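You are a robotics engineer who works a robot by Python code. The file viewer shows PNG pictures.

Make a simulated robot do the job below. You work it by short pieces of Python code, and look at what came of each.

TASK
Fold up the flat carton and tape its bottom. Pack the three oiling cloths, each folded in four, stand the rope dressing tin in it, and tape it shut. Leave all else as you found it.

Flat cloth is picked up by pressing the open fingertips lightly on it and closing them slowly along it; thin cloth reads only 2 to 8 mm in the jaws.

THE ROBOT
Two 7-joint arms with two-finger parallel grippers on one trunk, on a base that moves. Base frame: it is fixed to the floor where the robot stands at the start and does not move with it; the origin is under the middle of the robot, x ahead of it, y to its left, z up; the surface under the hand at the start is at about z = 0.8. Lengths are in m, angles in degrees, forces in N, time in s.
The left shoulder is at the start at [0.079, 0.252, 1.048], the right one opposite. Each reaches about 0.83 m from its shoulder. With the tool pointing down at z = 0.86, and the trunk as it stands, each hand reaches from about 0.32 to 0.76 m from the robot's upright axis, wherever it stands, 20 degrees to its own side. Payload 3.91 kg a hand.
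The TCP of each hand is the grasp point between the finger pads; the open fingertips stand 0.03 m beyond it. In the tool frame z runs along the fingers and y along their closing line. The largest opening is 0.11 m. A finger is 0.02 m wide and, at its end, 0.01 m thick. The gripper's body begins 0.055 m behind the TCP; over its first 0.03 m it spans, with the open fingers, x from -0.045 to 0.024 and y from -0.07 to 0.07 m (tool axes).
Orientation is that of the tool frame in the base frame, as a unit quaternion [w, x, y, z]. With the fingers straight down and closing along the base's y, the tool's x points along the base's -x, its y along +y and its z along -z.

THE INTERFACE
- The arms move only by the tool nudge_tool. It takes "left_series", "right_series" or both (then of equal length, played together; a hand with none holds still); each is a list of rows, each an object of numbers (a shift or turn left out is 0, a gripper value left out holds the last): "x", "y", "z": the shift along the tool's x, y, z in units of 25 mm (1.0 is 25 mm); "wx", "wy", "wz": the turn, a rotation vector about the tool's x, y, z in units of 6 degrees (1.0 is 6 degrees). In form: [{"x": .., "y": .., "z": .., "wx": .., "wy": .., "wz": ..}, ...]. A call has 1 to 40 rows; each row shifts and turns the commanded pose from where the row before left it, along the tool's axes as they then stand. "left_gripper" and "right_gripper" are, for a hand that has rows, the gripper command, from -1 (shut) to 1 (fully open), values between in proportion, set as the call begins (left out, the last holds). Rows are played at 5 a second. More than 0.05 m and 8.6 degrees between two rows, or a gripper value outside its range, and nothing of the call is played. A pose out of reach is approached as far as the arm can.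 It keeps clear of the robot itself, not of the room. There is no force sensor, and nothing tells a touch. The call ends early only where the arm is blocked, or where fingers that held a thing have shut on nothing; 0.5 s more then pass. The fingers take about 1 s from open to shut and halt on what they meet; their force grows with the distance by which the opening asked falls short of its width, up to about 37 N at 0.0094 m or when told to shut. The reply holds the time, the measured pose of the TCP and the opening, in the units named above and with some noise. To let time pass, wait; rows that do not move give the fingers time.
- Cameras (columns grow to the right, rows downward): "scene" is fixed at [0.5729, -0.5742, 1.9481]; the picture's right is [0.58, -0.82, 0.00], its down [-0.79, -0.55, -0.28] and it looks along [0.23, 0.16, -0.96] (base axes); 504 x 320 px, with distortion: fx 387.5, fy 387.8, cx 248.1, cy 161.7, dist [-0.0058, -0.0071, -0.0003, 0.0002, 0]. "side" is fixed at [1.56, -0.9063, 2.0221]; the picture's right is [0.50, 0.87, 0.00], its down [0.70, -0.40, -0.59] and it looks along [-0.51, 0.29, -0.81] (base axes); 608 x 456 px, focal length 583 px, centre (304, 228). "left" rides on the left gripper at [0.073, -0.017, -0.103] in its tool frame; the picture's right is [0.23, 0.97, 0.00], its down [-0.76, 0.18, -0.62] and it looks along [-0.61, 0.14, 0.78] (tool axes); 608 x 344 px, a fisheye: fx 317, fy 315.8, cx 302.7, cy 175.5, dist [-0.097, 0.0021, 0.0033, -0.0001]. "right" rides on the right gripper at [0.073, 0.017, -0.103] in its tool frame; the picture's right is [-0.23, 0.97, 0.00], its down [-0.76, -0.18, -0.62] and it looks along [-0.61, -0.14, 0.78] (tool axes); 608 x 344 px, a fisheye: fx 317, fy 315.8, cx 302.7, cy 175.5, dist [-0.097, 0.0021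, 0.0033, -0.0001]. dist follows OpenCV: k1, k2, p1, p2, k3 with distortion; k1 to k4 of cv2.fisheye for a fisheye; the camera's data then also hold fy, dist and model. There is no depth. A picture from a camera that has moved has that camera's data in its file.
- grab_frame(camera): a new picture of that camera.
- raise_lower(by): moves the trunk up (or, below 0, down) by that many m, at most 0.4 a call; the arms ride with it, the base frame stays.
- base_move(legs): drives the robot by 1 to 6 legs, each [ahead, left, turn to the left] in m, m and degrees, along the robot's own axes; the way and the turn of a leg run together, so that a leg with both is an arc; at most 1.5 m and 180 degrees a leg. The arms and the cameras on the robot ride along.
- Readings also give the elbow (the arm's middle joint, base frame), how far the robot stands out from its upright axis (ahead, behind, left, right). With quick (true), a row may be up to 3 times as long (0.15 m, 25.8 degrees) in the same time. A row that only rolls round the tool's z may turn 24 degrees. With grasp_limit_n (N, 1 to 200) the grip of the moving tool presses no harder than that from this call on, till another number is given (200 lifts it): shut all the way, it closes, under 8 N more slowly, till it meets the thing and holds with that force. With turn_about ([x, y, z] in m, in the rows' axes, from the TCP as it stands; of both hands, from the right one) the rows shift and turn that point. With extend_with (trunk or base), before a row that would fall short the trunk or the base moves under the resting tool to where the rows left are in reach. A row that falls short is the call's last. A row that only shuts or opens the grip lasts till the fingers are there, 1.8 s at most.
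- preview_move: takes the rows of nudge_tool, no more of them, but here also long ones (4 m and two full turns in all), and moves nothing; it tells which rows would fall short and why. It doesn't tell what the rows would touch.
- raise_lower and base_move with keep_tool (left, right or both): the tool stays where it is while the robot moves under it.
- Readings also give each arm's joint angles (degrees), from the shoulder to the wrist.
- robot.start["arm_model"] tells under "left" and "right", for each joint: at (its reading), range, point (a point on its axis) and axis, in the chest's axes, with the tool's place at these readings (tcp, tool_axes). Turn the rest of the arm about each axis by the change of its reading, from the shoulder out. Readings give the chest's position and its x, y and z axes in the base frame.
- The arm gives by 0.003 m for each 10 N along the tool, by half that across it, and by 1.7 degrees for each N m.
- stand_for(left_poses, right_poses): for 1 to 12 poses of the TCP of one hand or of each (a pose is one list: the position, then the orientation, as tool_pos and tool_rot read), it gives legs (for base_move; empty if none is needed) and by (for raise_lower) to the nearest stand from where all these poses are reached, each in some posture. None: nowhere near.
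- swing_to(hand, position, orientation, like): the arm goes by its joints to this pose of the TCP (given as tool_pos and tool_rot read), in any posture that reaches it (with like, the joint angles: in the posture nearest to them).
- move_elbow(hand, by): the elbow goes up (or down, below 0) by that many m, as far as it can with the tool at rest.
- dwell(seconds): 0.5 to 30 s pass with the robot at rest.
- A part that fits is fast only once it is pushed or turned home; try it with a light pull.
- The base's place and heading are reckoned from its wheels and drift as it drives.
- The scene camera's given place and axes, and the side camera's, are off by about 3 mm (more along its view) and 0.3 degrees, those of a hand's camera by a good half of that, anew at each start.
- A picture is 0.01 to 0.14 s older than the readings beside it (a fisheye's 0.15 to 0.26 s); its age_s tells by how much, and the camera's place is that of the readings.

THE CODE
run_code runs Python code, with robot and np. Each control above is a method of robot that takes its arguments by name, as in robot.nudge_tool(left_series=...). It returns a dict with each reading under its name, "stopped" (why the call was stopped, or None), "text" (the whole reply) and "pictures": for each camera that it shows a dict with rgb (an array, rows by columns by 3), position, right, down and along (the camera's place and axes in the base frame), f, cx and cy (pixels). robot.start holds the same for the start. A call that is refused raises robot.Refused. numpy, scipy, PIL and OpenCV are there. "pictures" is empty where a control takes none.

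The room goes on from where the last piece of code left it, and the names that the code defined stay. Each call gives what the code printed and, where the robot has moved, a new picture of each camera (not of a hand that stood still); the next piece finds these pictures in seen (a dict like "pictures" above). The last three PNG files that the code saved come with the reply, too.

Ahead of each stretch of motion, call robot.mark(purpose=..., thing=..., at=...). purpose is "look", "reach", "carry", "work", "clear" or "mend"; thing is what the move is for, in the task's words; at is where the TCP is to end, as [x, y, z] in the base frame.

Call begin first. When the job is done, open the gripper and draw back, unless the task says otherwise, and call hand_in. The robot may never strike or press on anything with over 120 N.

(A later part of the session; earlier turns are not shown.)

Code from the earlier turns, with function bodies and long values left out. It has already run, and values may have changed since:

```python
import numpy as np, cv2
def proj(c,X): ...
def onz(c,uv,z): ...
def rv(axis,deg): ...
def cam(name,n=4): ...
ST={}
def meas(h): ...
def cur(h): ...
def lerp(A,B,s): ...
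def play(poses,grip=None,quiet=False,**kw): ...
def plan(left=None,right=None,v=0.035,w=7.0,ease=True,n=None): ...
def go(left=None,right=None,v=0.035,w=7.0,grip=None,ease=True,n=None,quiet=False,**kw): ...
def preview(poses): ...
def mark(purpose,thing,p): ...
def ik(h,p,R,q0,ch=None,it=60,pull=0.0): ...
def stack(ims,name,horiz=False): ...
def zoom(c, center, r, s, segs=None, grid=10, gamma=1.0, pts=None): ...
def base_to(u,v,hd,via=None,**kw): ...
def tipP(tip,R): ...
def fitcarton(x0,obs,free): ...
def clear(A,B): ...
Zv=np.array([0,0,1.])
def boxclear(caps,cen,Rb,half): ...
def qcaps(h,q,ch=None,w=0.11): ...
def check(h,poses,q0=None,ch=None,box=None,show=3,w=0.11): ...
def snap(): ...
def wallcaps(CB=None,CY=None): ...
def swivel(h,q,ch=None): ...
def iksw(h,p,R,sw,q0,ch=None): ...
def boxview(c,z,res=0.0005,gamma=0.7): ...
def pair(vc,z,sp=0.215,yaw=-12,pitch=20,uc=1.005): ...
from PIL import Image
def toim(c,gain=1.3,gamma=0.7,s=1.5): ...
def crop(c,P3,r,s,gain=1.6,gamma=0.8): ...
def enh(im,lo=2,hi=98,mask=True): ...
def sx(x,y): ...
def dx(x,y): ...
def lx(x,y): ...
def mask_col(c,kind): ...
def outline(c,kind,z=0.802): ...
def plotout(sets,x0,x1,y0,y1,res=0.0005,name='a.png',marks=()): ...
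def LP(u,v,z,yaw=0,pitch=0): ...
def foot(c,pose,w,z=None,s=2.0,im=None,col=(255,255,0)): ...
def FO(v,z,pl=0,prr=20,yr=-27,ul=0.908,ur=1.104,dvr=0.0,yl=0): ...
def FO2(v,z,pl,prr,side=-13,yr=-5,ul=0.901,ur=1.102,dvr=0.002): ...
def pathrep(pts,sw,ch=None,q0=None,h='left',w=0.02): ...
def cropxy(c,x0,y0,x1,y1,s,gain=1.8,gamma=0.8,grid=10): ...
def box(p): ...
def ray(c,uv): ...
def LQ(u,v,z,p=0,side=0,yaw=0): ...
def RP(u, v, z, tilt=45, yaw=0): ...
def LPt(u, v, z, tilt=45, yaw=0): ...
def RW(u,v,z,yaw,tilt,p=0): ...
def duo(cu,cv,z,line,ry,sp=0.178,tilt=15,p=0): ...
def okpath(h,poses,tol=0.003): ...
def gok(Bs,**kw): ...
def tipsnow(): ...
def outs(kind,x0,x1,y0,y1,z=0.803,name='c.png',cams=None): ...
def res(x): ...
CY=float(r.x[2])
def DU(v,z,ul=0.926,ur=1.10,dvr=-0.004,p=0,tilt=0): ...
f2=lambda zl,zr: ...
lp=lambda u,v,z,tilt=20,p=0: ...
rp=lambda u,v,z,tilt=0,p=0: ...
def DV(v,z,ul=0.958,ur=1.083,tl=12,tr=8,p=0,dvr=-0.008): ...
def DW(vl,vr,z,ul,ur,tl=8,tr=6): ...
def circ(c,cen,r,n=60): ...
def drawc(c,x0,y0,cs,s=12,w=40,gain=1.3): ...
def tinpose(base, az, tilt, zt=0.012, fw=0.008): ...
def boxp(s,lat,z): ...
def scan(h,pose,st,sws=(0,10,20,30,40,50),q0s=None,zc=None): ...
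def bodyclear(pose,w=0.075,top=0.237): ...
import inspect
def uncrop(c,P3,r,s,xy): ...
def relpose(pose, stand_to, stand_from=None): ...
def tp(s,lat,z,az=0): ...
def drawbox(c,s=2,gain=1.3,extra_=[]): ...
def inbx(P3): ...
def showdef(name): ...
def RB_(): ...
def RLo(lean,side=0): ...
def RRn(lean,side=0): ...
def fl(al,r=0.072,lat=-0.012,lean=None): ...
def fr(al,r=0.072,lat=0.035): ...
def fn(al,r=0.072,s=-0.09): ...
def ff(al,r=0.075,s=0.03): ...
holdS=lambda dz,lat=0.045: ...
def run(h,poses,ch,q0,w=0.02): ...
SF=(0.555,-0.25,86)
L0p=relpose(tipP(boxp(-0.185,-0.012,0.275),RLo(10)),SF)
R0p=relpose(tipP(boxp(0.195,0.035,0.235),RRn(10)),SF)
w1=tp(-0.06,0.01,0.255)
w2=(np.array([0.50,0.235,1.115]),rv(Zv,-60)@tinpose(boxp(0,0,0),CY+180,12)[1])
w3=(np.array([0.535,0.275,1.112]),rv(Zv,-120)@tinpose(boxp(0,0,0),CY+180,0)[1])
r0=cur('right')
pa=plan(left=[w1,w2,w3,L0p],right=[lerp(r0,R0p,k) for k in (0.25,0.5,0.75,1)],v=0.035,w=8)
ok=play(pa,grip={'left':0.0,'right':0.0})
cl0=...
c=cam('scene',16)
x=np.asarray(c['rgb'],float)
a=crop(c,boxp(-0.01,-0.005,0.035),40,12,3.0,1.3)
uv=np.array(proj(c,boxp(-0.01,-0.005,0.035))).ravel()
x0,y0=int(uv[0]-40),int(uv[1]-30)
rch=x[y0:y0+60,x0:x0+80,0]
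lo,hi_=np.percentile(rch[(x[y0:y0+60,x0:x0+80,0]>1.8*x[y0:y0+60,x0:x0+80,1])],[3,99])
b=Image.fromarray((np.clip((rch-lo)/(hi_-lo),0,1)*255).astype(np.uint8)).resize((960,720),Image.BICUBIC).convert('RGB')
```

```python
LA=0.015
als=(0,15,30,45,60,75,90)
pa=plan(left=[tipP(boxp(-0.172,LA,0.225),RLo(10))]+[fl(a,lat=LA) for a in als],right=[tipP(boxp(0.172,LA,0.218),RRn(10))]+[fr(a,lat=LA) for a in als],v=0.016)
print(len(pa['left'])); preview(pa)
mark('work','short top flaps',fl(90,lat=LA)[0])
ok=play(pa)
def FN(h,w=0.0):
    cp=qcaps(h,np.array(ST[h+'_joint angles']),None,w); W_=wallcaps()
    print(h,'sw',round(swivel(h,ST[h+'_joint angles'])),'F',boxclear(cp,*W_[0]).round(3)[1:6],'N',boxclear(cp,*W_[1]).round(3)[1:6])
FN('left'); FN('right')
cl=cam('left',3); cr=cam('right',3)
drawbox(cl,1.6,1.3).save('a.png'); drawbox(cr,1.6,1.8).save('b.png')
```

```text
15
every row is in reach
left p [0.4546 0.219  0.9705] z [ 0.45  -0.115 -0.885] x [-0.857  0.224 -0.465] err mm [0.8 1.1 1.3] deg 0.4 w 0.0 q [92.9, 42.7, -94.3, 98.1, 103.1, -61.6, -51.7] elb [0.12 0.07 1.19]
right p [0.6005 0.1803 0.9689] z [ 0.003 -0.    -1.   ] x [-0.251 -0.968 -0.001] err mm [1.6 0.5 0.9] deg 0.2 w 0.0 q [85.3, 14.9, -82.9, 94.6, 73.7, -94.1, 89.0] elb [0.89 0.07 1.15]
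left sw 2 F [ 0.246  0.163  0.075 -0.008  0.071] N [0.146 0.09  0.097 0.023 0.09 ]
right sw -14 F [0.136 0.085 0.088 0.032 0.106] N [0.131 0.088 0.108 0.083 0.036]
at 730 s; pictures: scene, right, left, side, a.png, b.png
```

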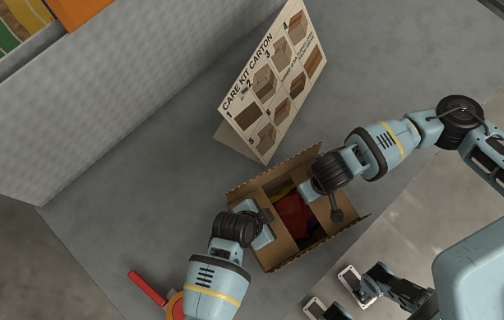

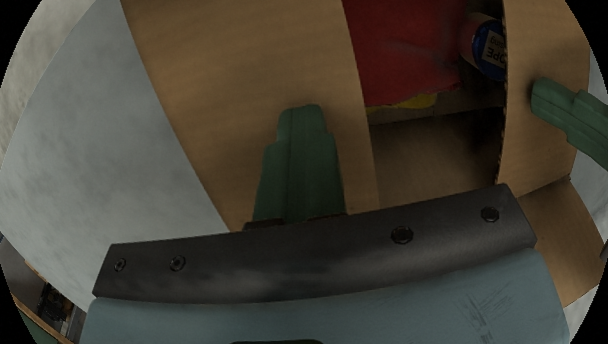

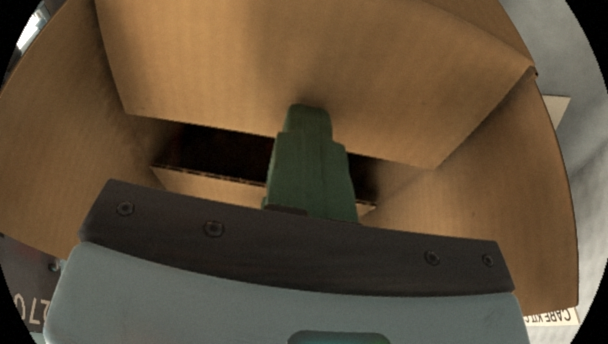

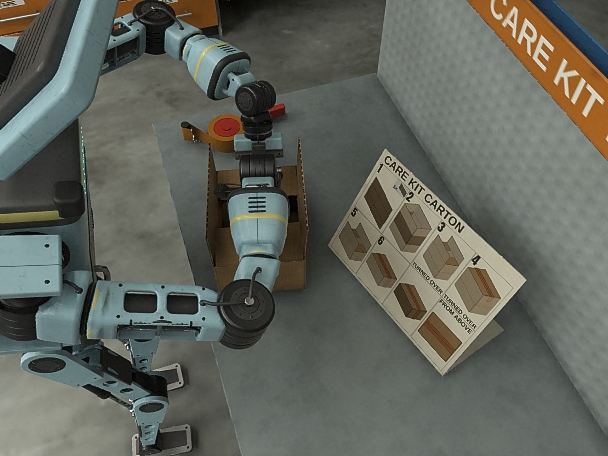

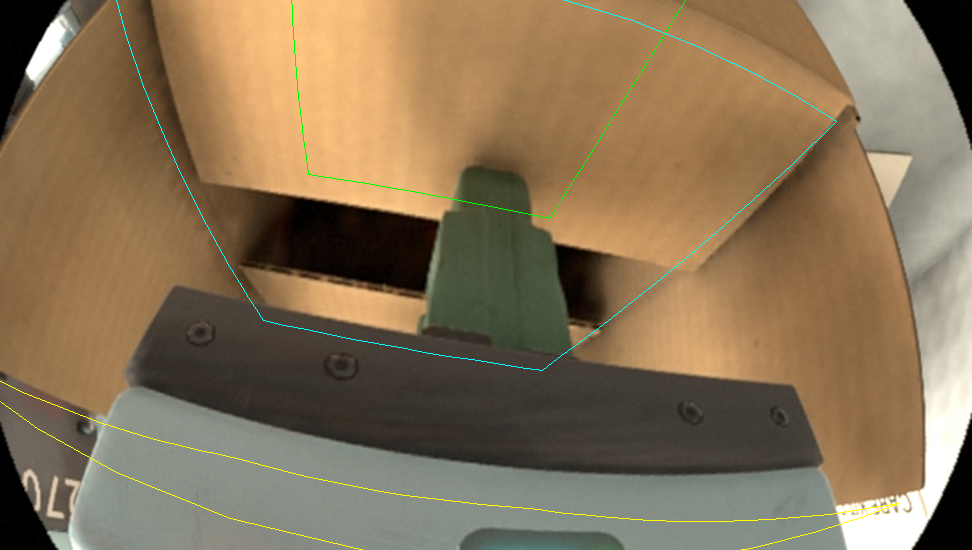

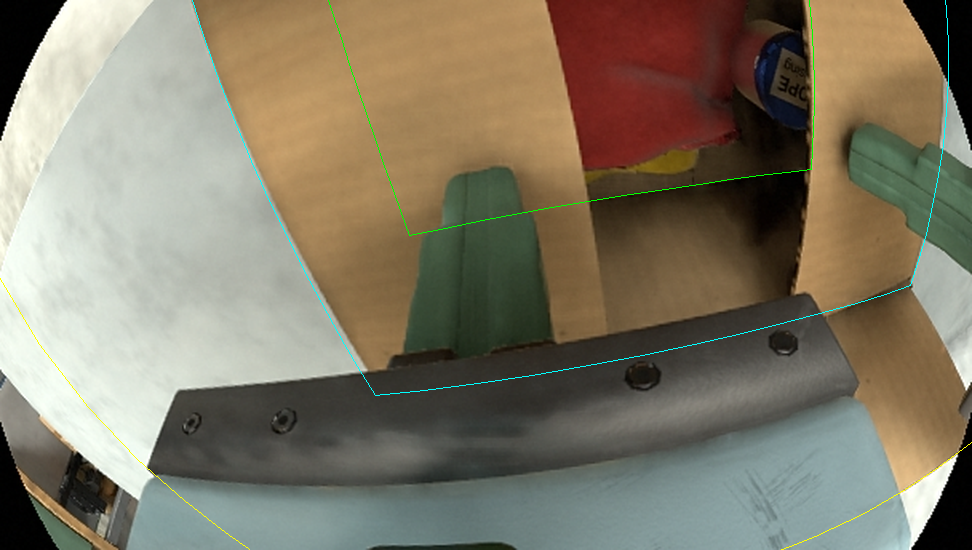

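```python
pl_=[fl(105,lat=LA),fl(121,lat=LA),fl(112,0.066,lat=LA,lean=33),fl(106,0.058,lat=0.008,lean=36)]
pr_=[fr(105,lat=LA),fr(121,lat=LA),fr(106,0.075,lat=0.022),fr(95,0.078,lat=0.032)]
for P_ in [holdS(-0.008)]:
    q,e,s_=iksw('right',*P_,-16,np.array(ST['right_joint angles'])); cp=qcaps('right',q,None,0.11); W_=wallcaps(); print(q.round(),e,boxclear(cp,*W_[0]).round(3)[1:6],boxclear(cp,*W_[1]).round(3)[1:6])
    ql,e=ik('left',*pl_[-1],np.array(ST['left_joint angles'])); print('hands',clear(cp[3:],qcaps('left',ql,None,0.0)[3:]))
ok=go(left=pl_,right=pr_,v=0.014)
print(inbx(cur('right')[0]),inbx(cur('left')[0]+0.03*cur('left')[1][:,2]))
cr=cam('right',3); drawbox(cr,1.6,1.8).save('b.png')
```

```text
[ 85.   2. -82.  74.  71. -92.  82.] 3.0029275513000987e-13 [0.097 0.064 0.064 0.001 0.075] [0.097 0.08  0.122 0.111 0.054]
hands 0.008168745376870443
left p [0.4372 0.2156 0.9545] z [ 0.564 -0.147 -0.813] x [-0.785  0.209 -0.583] err mm [1.7 0.1 0.7] deg 0.4 w 0.0 q [87.9, 46.8, -92.0, 96.6, 110.2, -58.1, -62.3] elb [0.1  0.05 1.17]
right p [0.5985 0.1973 0.963 ] z [ 0.001 -0.001 -1.   ] x [-0.251 -0.968  0.001] err mm [ 1.  -0.5  0.9] deg 0.2 w 0.0 q [86.0, 13.6, -83.6, 90.2, 73.9, -92.4, 86.1] elb [0.88 0.07 1.15]
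[0.062  0.032  0.1621] [-0.0815  0.008   0.1295]
at 732 s; pictures: scene, right, left, side, b.png
```

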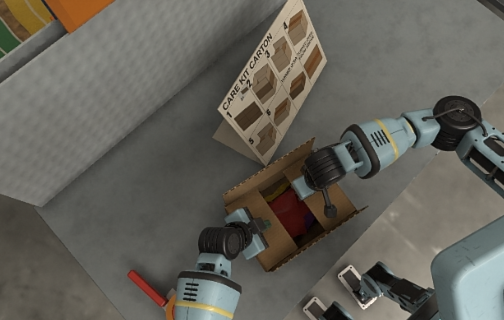

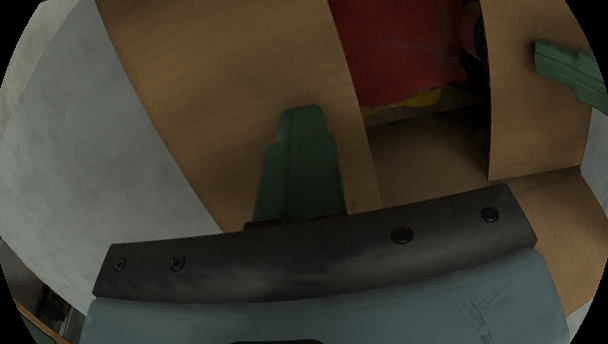

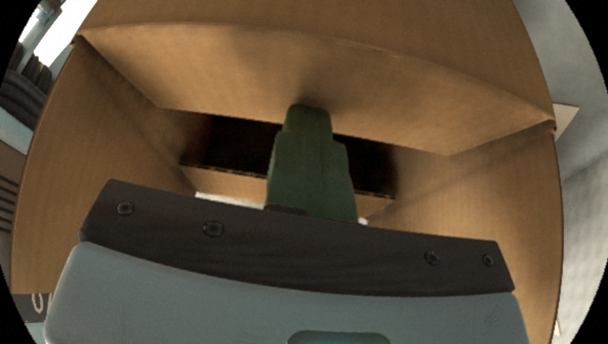

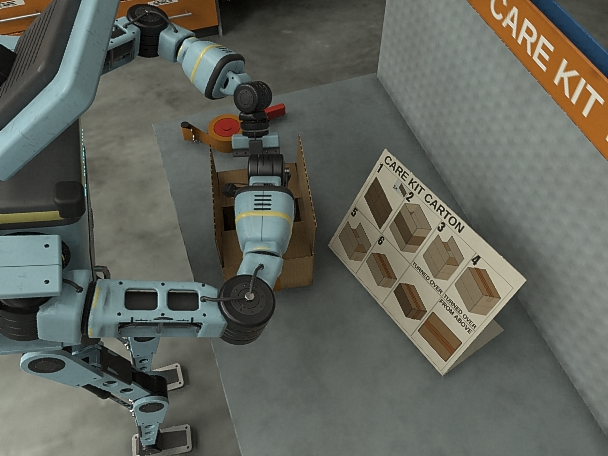

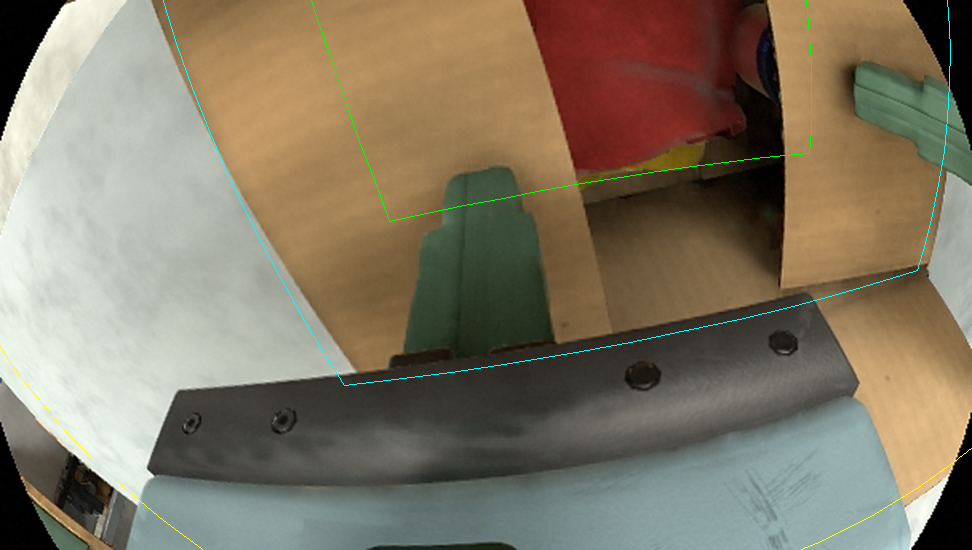

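```python
c=cam('scene',8); c2=cam('side',8)
stack([zoom(c,(295,205),(85,78),6,None,10,0.7),zoom(c2,(262,215),(66,88),5.3,None,10,0.7)],'a.png',True)
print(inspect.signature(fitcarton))
```

```text
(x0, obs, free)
at 732 s; pictures: a.png
```

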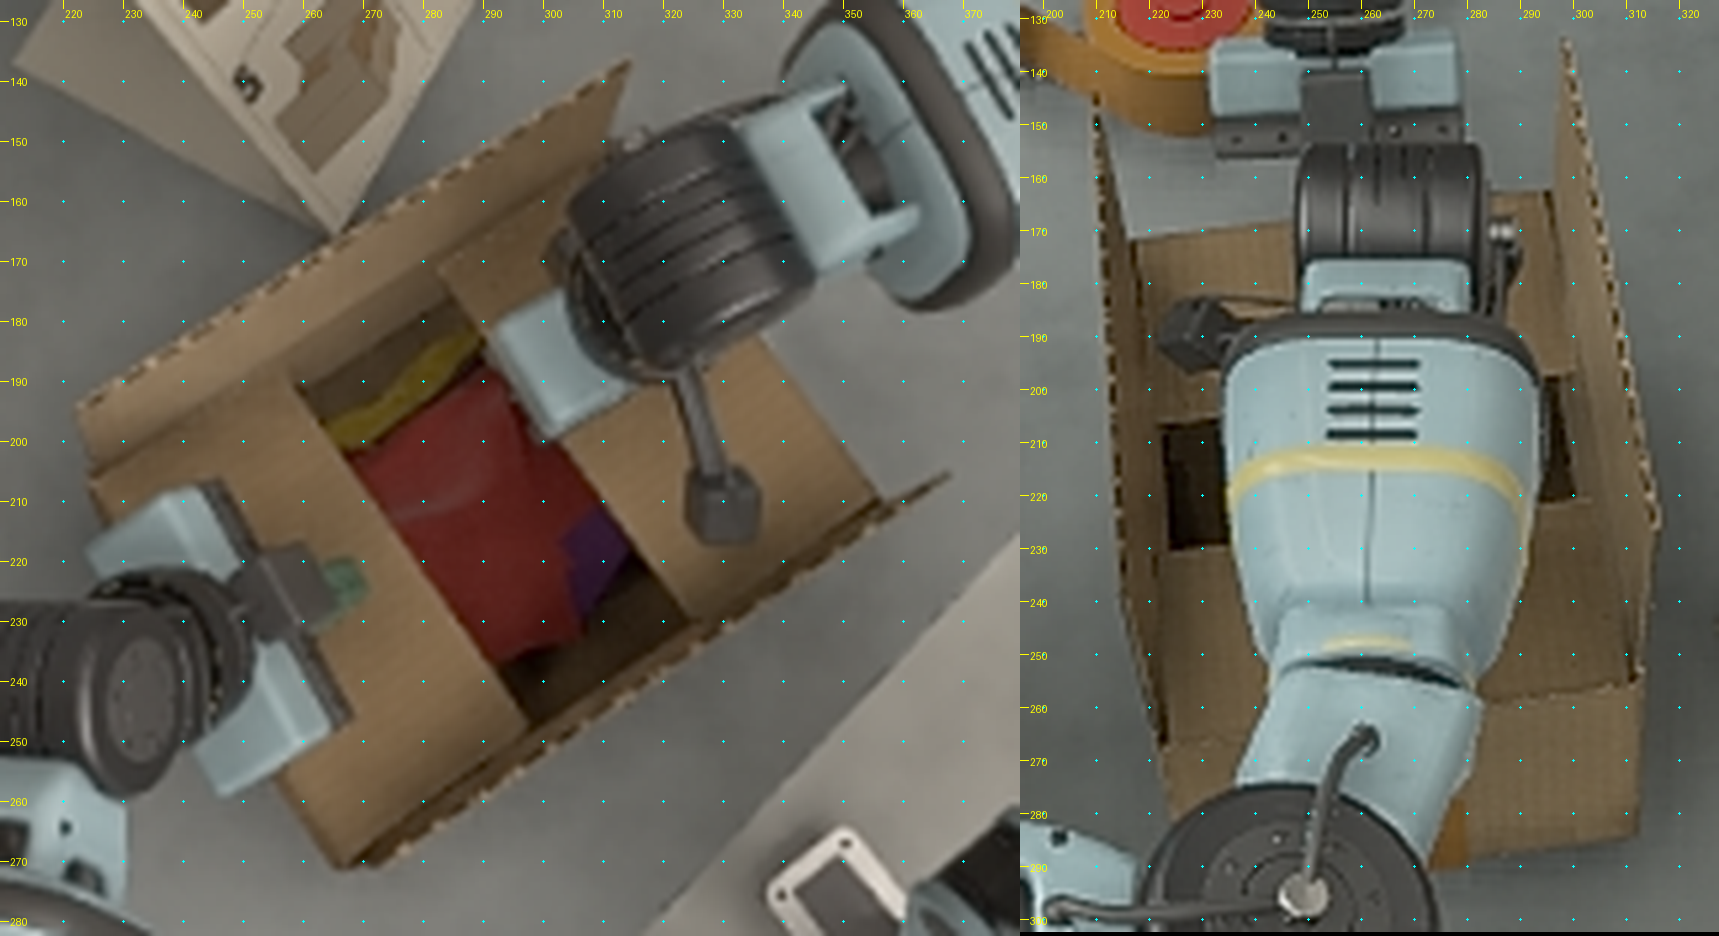

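```python
XT=dict(u=0.527,v=0.19,yaw=-10,skew=0,zt=0.933,aR=95,aL=105,aN=-3,aF=-3)
XT=fitcarton(XT,[(c,dict(tFL=(222.5,194),tFR=(314.8,136.8),tNR=(367.8,205.3),hRN=(356.5,209.8),hLN=(265.7,271.2),hLF=(224.2,206.5),tLF=(257.5,187.8),tLN=(298.7,247.3),tRF=(282.8,171.5),tRN=(325.8,229.8))),
 (c2,dict(tFL=(298.1,133.7),tFR=(316.3,224.6),tNL=(209.5,143.9),hLN=(216.6,172.2),hLF=(295.9,162.7),hRF=(311.7,255.4),hRN=(223.4,266.7)))],['u','v','yaw','skew','zt','aR','aL','aN','aF'])
print(XT)
```

```text
{'u': 0.5235, 'v': 0.1939, 'yaw': -10.8302, 'skew': -0.6801, 'zt': 0.9291, 'aR': 115.1224, 'aL': 95.8172, 'aN': -1.0401, 'aF': -3.0891} res [-1.   1.3  0.3 -1.   0.2 -0.1 -0.5 -0.   1.5 -0.6  0.6 -0.4 -1.7 -1.3 -0.1  1.2  0.6  0.5 -0.2  1.   0.1  0.1 -0.1  1.6 -0.  -0.4  0.2 -0.3 -0.8  0.1  0.2
 -0.2  0.4 -0.1]
{'u': 0.5234696086112025, 'v': 0.19393567383726676, 'yaw': -10.830183809088869, 'skew': -0.680102548917918, 'zt': 0.9290898087402706, 'aR': 115.12239547999147, 'aL': 95.8172058805127, 'aN': -1.0401194733016637, 'aF': -3.0891378997830206}
at 732 s; pictures: none, as the robot has not moved
```

```python
CB=np.array([0.5235,0.1939,0.80]); CY=-10.8
for h in ('left','right'): print(h,inbx(meas(h)[0]+0.03*meas(h)[1][:,2]).round(4))
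for z in (0.122,0.128):
    print(z,'R edge',[inbx(onz(cr,np.array(p_)/1.6-0.5,0.8+z))[:2].round(3) for p_ in ((527,3),(577,165),(610,330))])
for z in (0.11,0.118):
    print(z,'L edge',[inbx(onz(cr,np.array(p_)/1.6-0.5,0.8+z))[:2].round(3) for p_ in ((768,3),(782,150),(780,287))])
print('R crease',[inbx(onz(cr,np.array(p_)/1.6-0.5,0.8+0.134))[:2].round(3) for p_ in ((152,3),(235,185),(355,372))])
print('hLF',inbx(onz(cr,np.array((928,268))/1.6-0.5,0.8+0.134)).round(3))
cl=cam('left',3); drawbox(cl,2,1.3).save('a.png'); drawbox(cr,2,1.8).save('b.png')
```

```text
left [-0.0714  0.004   0.1301]
right [0.0731 0.0174 0.133 ]
0.122 R edge [array([ 0.045, -0.037]), array([0.044, 0.019]), array([0.044, 0.094])]
0.128 R edge [array([ 0.045, -0.037]), array([0.044, 0.016]), array([0.044, 0.088])]
0.11 L edge [array([-0.041, -0.025]), array([-0.041,  0.036]), array([-0.043,  0.108])]
0.118 L edge [array([-0.036, -0.026]), array([-0.036,  0.031]), array([-0.039,  0.1  ])]
R crease [array([ 0.149, -0.089]), array([ 0.148, -0.015]), array([0.147, 0.076])]
hLF [-0.139  0.104  0.134]
at 732 s; pictures: a.png, b.png
```

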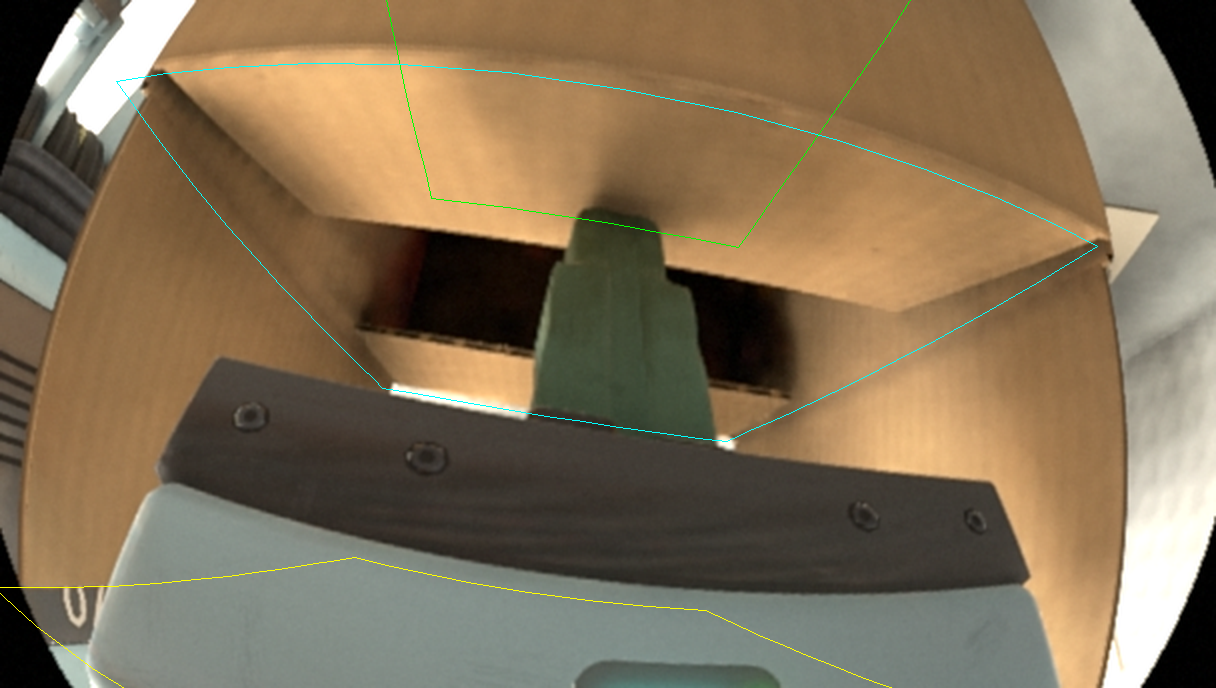

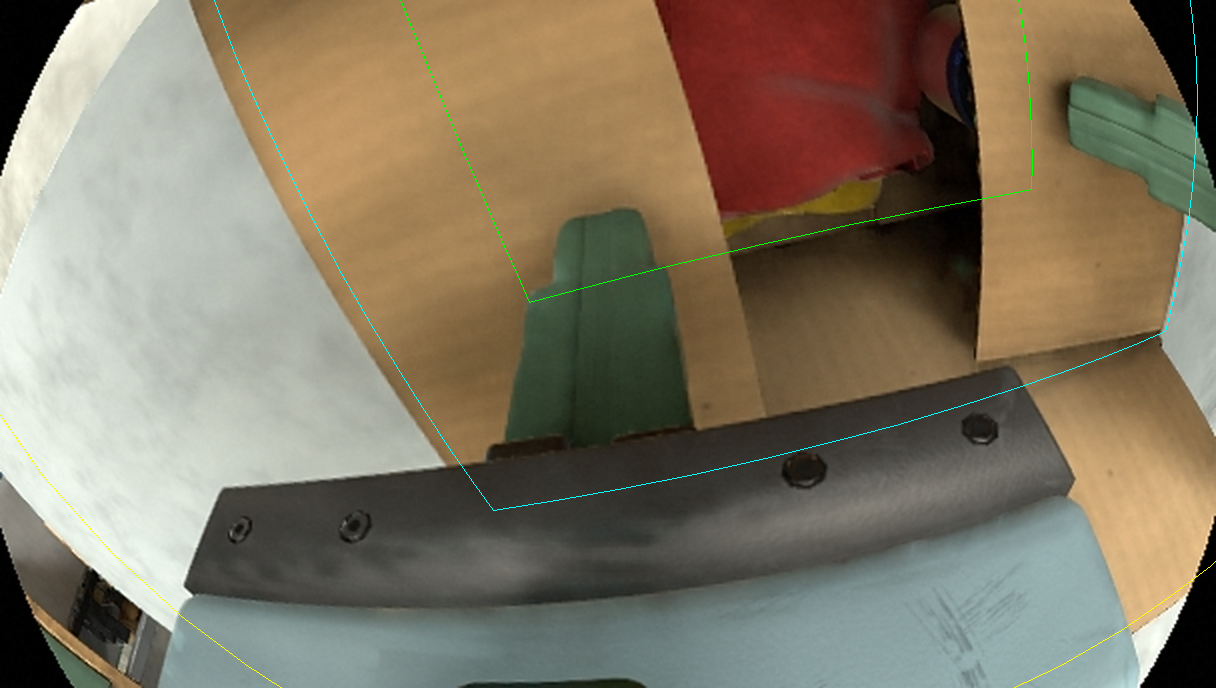

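```python
tl_=cur('left')[0]+0.03*cur('left')[1][:,2]
mark('work','short top flaps',tipP(boxp(0.003,0.032,0.13),RRn(0))[0])
pa=plan(left=[tipP(tl_+[0,0,-0.001],RLo(42))],right=[tipP(boxp(0.003,0.032,0.131),RRn(0))],n=8)
ok=play(pa,grip={'right':0.11})
cr=cam('right',3); drawbox(cr,2,1.8).save('b.png'); FN('right',0.11)
```

```text
left p [0.434  0.2146 0.9511] z [ 0.658 -0.128 -0.742] x [-0.729  0.141 -0.67 ] err mm [ 1.2 -0.2  0.3] deg 0.2 w 0.0 q [83.7, 49.4, -89.3, 96.7, 114.5, -54.0, -65.1] elb [0.09 0.03 1.16]
right p [0.5346 0.2247 0.962 ] z [ 0.006 -0.003 -1.   ] x [-0.188 -0.982  0.002] err mm [ 2.2 -0.1  1. ] deg 0.4 w 0.1098 q [87.0, 0.8, -83.5, 73.3, 73.4, -91.7, 78.5] elb [0.81 0.08 1.15]
right sw -14 F [0.116 0.08  0.073 0.014 0.088] N [0.089 0.071 0.115 0.099 0.045]
at 734 s; pictures: scene, right, left, side, b.png
```

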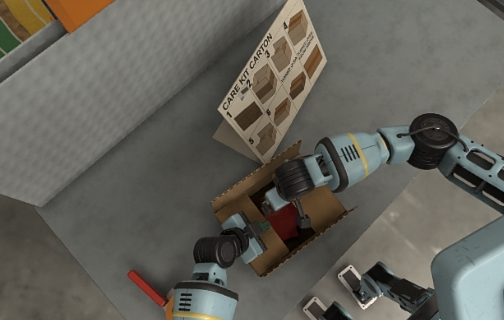

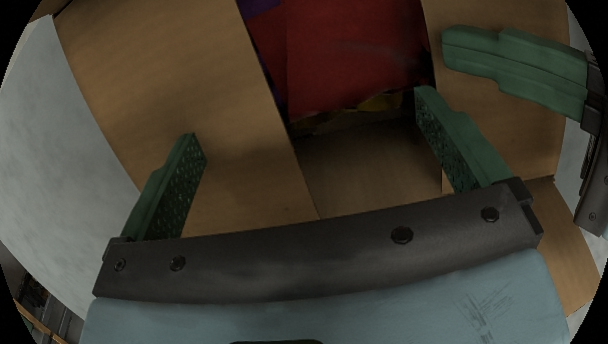

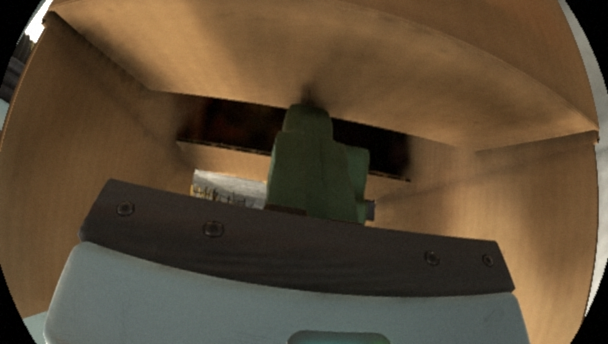

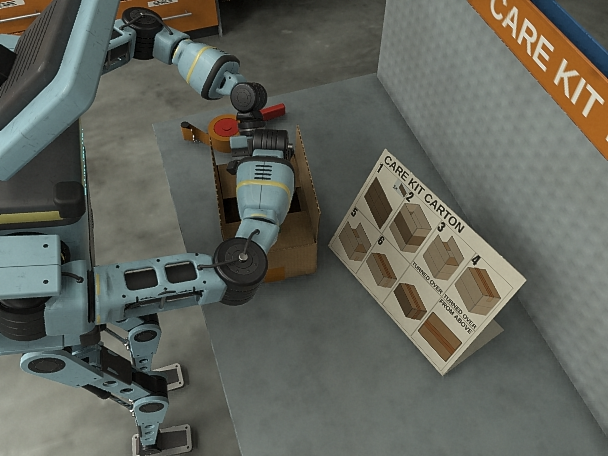

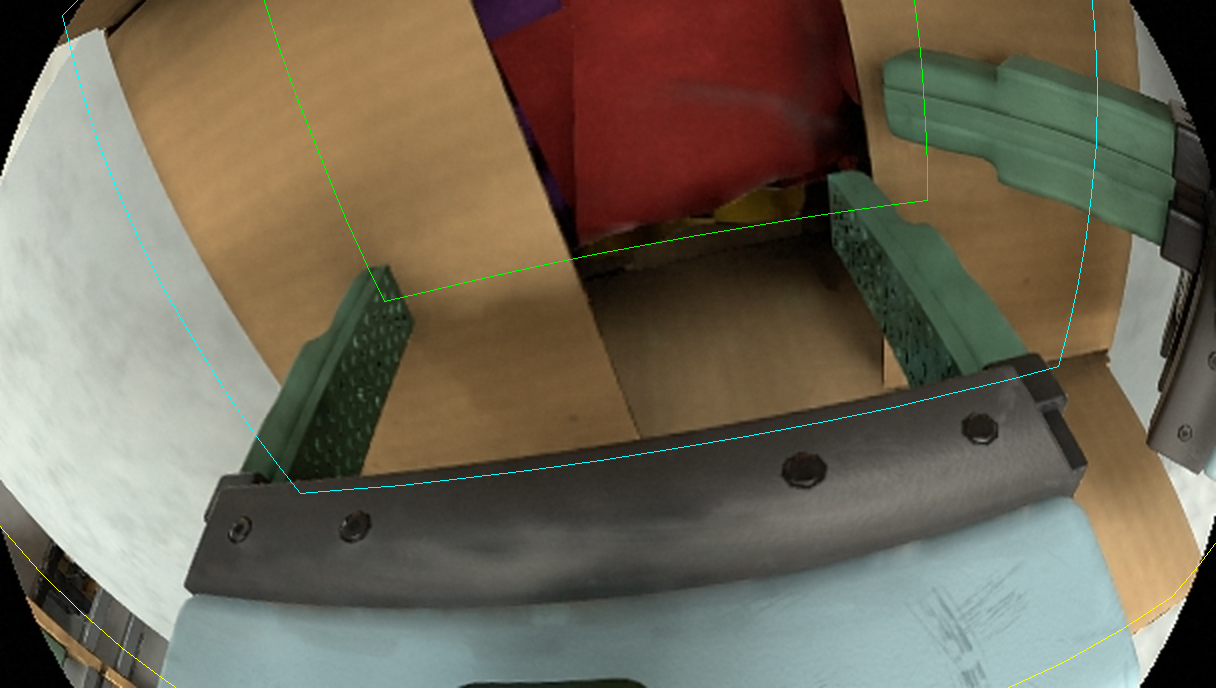

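```python
def ib(c_,p_,z,s=2): return inbx(onz(c_,np.array(p_)/s-0.5,0.8+z))[:2].round(3)
print('R crease',[ib(cr,p_,0.134) for p_ in ((105,32),(160,190),(280,385))])
print('R edge',[ib(cr,p_,0.122) for p_ in ((470,2),(580,260),(640,438))])
print('L edge',[ib(cr,p_,0.116) for p_ in ((840,2),(872,175),(884,385))])
print('hLF',ib(cr,(1108,352),0.134),'L crease',ib(cr,(1137,50),0.134))
c=cam('scene',8); c2=cam('side',8)
stack([zoom(c,(285,205),(85,78),6,None,10,0.7),zoom(c2,(266,208),(66,88),5.3,None,10,0.7)],'a.png',True)
```

```text
R crease [array([ 0.123, -0.082]), array([ 0.123, -0.024]), array([0.117, 0.052])]
R edge [array([ 0.022, -0.035]), array([0.014, 0.039]), array([0.012, 0.108])]
L edge [array([-0.064, -0.018]), array([-0.068,  0.031]), array([-0.074,  0.111])]
hLF [-0.171  0.103] L crease [-0.164 -0.014]
at 734 s; pictures: a.png
```

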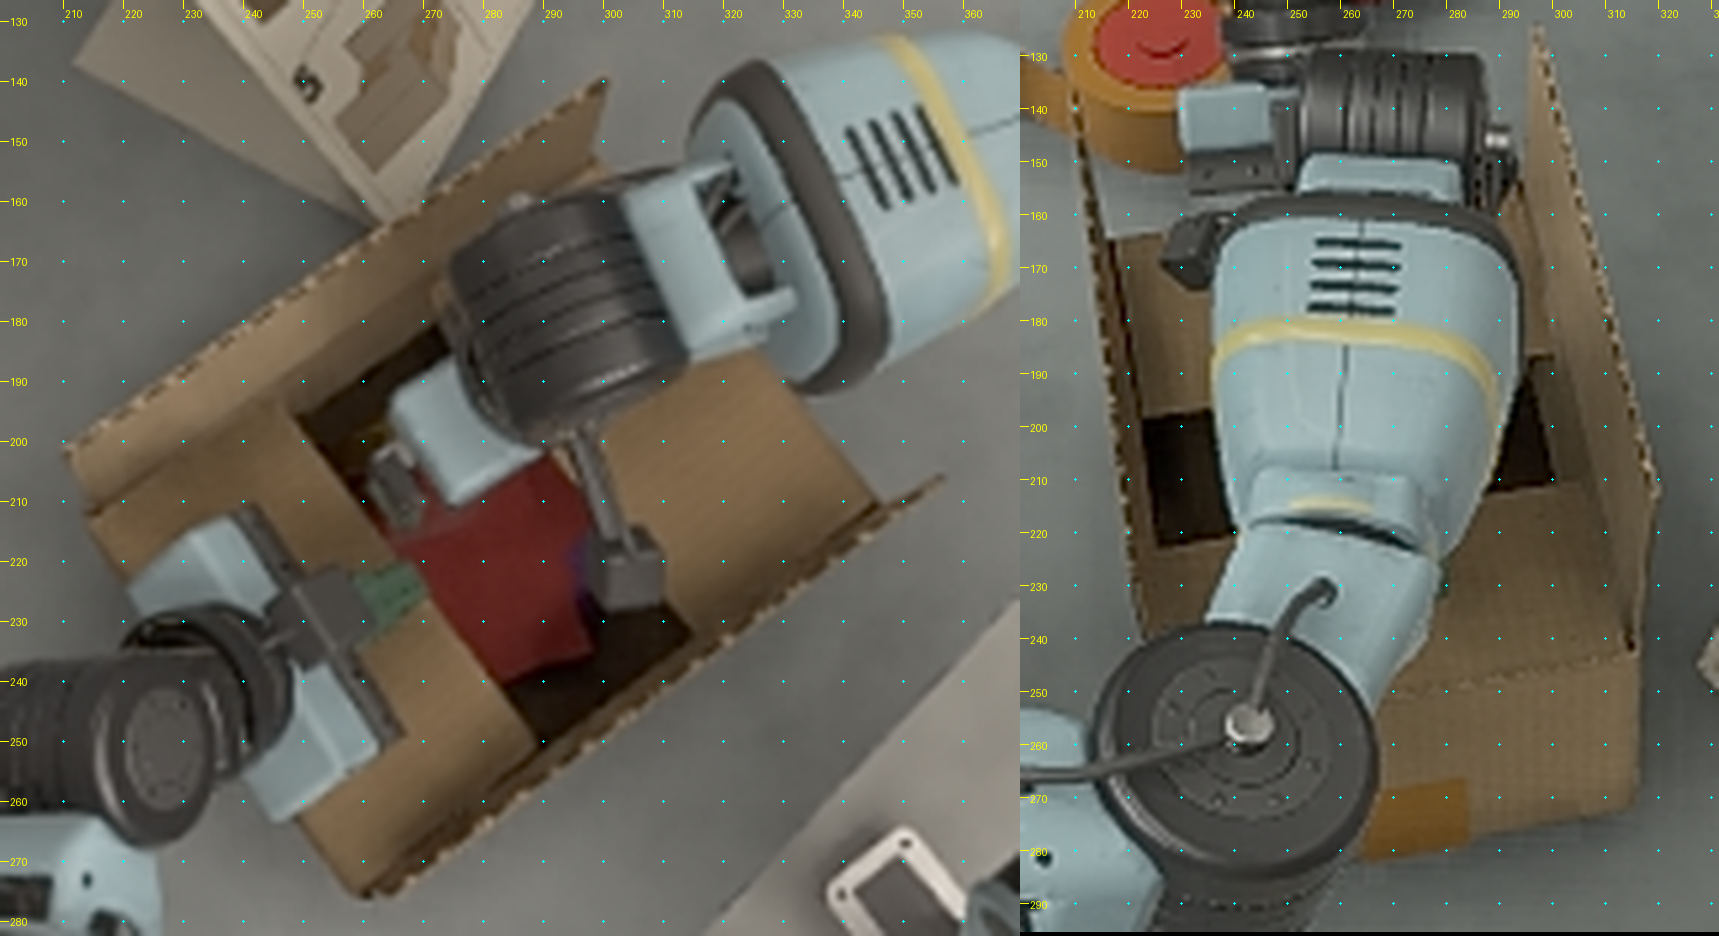

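```python
CB=boxp(-0.027,0.003,0); CY=-7.0
tr_=inbx(cur('right')[0]+0.03*cur('right')[1][:,2]); tl_=inbx(cur('left')[0]+0.03*cur('left')[1][:,2]); print(tr_,tl_)
mark('mend','short top flaps',holdS(-0.006,0.036)[0])
Rr=cur('right')[1]; Rl=cur('left')[1]
pa=plan(left=[tipP(boxp(tl_[0]-0.012,tl_[1],0.168),Rl),tipP(boxp(-0.075,tl_[1],0.192),RLo(42)),tipP(boxp(-0.105,-0.005,0.20),RLo(40))],
        right=[tipP(boxp(tr_[0],tr_[1],0.165),Rr),tipP(boxp(tr_[0]-0.008,tr_[1]+0.002,0.196),Rr),tipP(boxp(0.002,0.036,0.2),RRn(0))],v=0.016)
ok=play(pa)
cr=cam('right',3); drawbox(cr,2,1.8).save('b.png'); cl=cam('left',3); drawbox(cl,1.5,1.3).save('a.png')
```

```text
[0.0319 0.0269 0.131 ] [-0.0458  0.0036  0.1285]
left p [0.3746 0.2129 1.0234] z [ 0.638 -0.083 -0.766] x [-0.76   0.094 -0.643] err mm [1.  0.8 0.4] deg 0.3 w 0.0 q [90.7, 59.6, -86.7, 103.1, 116.8, -61.1, -60.3] elb [ 0.05 -0.    1.2 ]
right p [0.5052 0.2373 1.0298] z [ 0.  0. -1.] x [-0.12  -0.993  0.   ] err mm [ 1.3 -0.1 -0.2] deg 0.1 w 0.1094 q [93.7, -4.8, -80.4, 66.8, 77.8, -95.9, 73.4] elb [0.77 0.09 1.19]
at 736 s; pictures: scene, right, left, side, b.png, a.png
```

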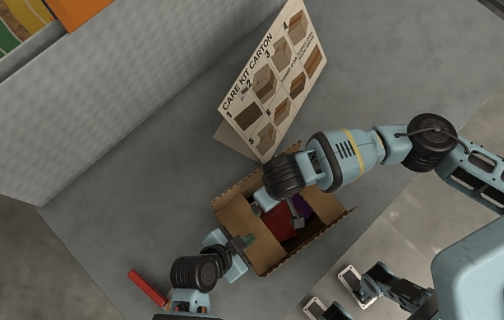

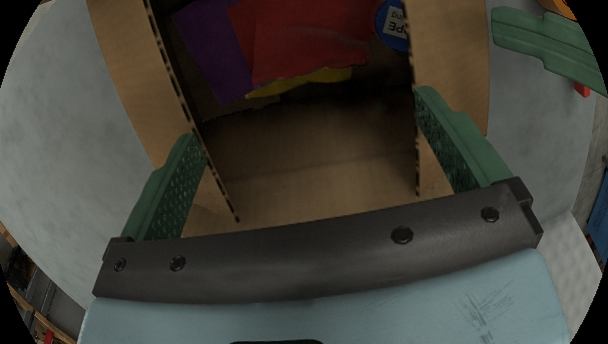

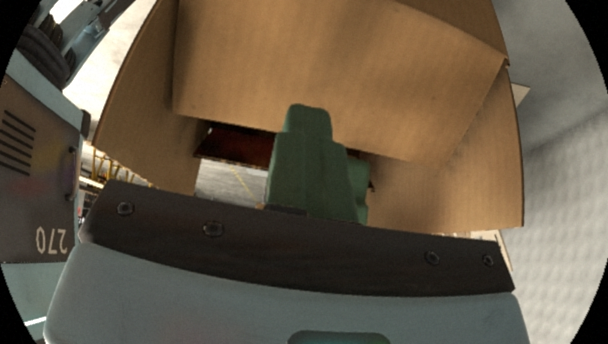

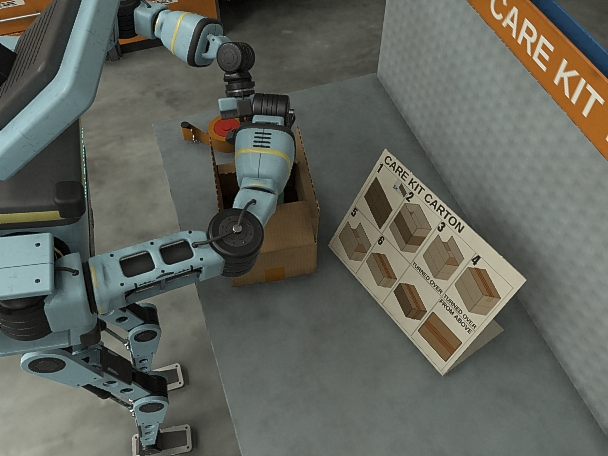

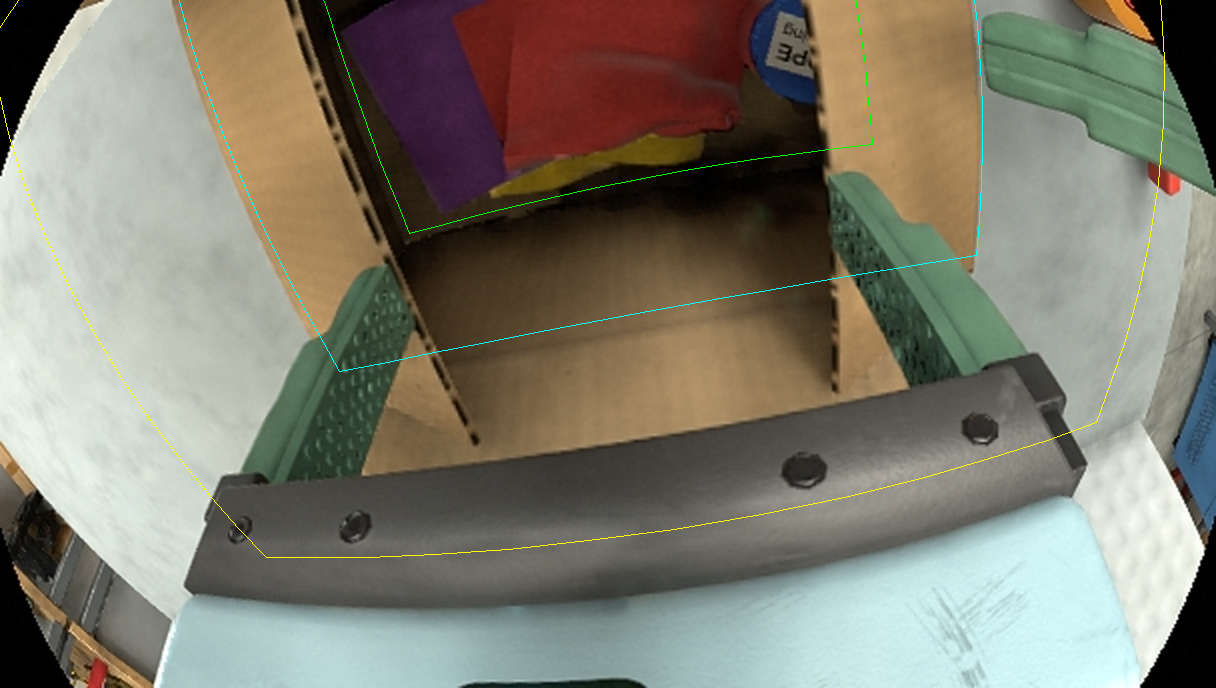

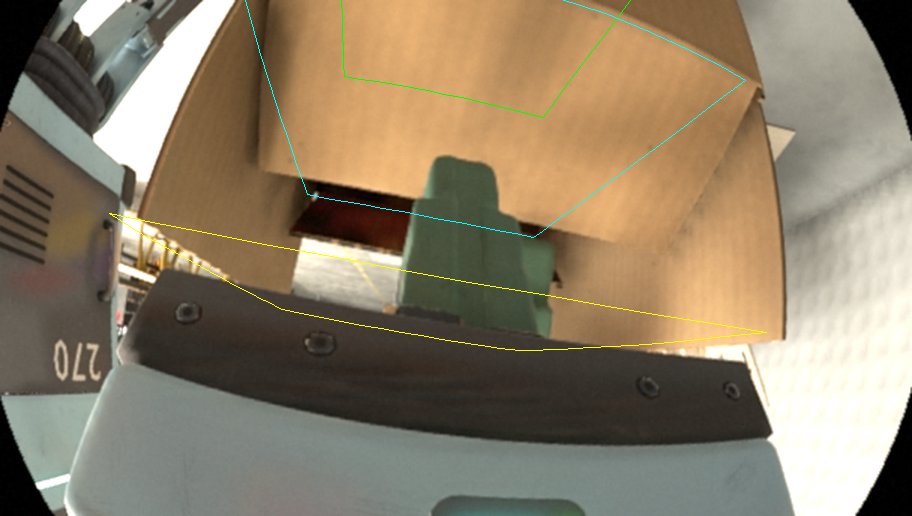

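```python
for z in (0.18,0.186,0.192):
    print(z,'R',[ib(cr,p_,z) for p_ in ((292,2),(382,250),(478,443))],'L',[ib(cr,p_,z) for p_ in ((808,2),(828,165),(835,390))])
print('fingers',ib(cr,(388,266),0.2),ib(cr,(368,268),0.2),ib(cr,(829,174),0.2),ib(cr,(862,172),0.2))
print('creases',ib(cr,(172,2),0.134),ib(cr,(310,335),0.134),ib(cr,(980,130),0.134),ib(cr,(972,272),0.134))
```

```text
0.18 R [array([ 0.068, -0.051]), array([0.069, 0.03 ]), array([0.069, 0.113])] L [array([-0.059, -0.014]), array([-0.059,  0.032]), array([-0.059,  0.116])]
0.186 R [array([ 0.065, -0.05 ]), array([0.066, 0.028]), array([0.065, 0.107])] L [array([-0.057, -0.015]), array([-0.057,  0.03 ]), array([-0.057,  0.11 ])]
0.192 R [array([ 0.062, -0.05 ]), array([0.063, 0.025]), array([0.062, 0.101])] L [array([-0.055, -0.016]), array([-0.055,  0.027]), array([-0.055,  0.104])]
fingers [0.059 0.026] [0.064 0.025] [-0.053  0.026] [-0.062  0.026]
creases [ 0.145 -0.086] [0.146 0.08 ] [-0.14   0.045] [-0.139  0.11 ]
at 736 s; pictures: none, as the robot has not moved
```

```python
mark('work','short top flaps',tipP(boxp(0.005,0.036,0.128),RRn(0))[0])
pa=plan(left=[fl(70,0.055,lat=-0.005,lean=40),fl(74,0.055,lat=-0.005,lean=40),tipP(boxp(-0.102,-0.008,0.178),RLo(38)),tipP(boxp(-0.125,-0.012,0.21),RLo(34))],
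        right=[tipP(boxp(0.0085,0.036,0.198),RRn(0)),tipP(boxp(0.0085,0.036,0.175),RRn(0)),tipP(boxp(0.007,0.036,0.15),RRn(0)),tipP(boxp(0.006,0.036,0.128),RRn(0))],v=0.014)
ok=play(pa)
cr=cam('right',3); drawbox(cr,2,1.8).save('b.png'); cl=cam('left',3); drawbox(cl,1.5,1.3).save('a.png'); FN('right',0.11)
```

```text
left p [0.3556 0.2075 1.0353] z [ 0.552 -0.067 -0.831] x [-0.825  0.101 -0.556] err mm [0.2 0.2 0.4] deg 0.3 w 0.0 q [94.4, 61.4, -87.8, 105.7, 112.5, -65.3, -55.8] elb [ 0.04 -0.01  1.22]
right p [0.5095 0.2371 0.9595] z [-0.     0.003 -1.   ] x [-0.121 -0.993 -0.003] err mm [1.7 0.2 1.5] deg 0.2 w 0.1094 q [87.2, -4.5, -83.5, 65.0, 72.9, -90.4, 71.9] elb [0.78 0.08 1.16]
right sw -14 F [0.128 0.086 0.069 0.01  0.083] N [0.081 0.064 0.117 0.103 0.047]
at 739 s; pictures: scene, right, left, side, b.png, a.png
```

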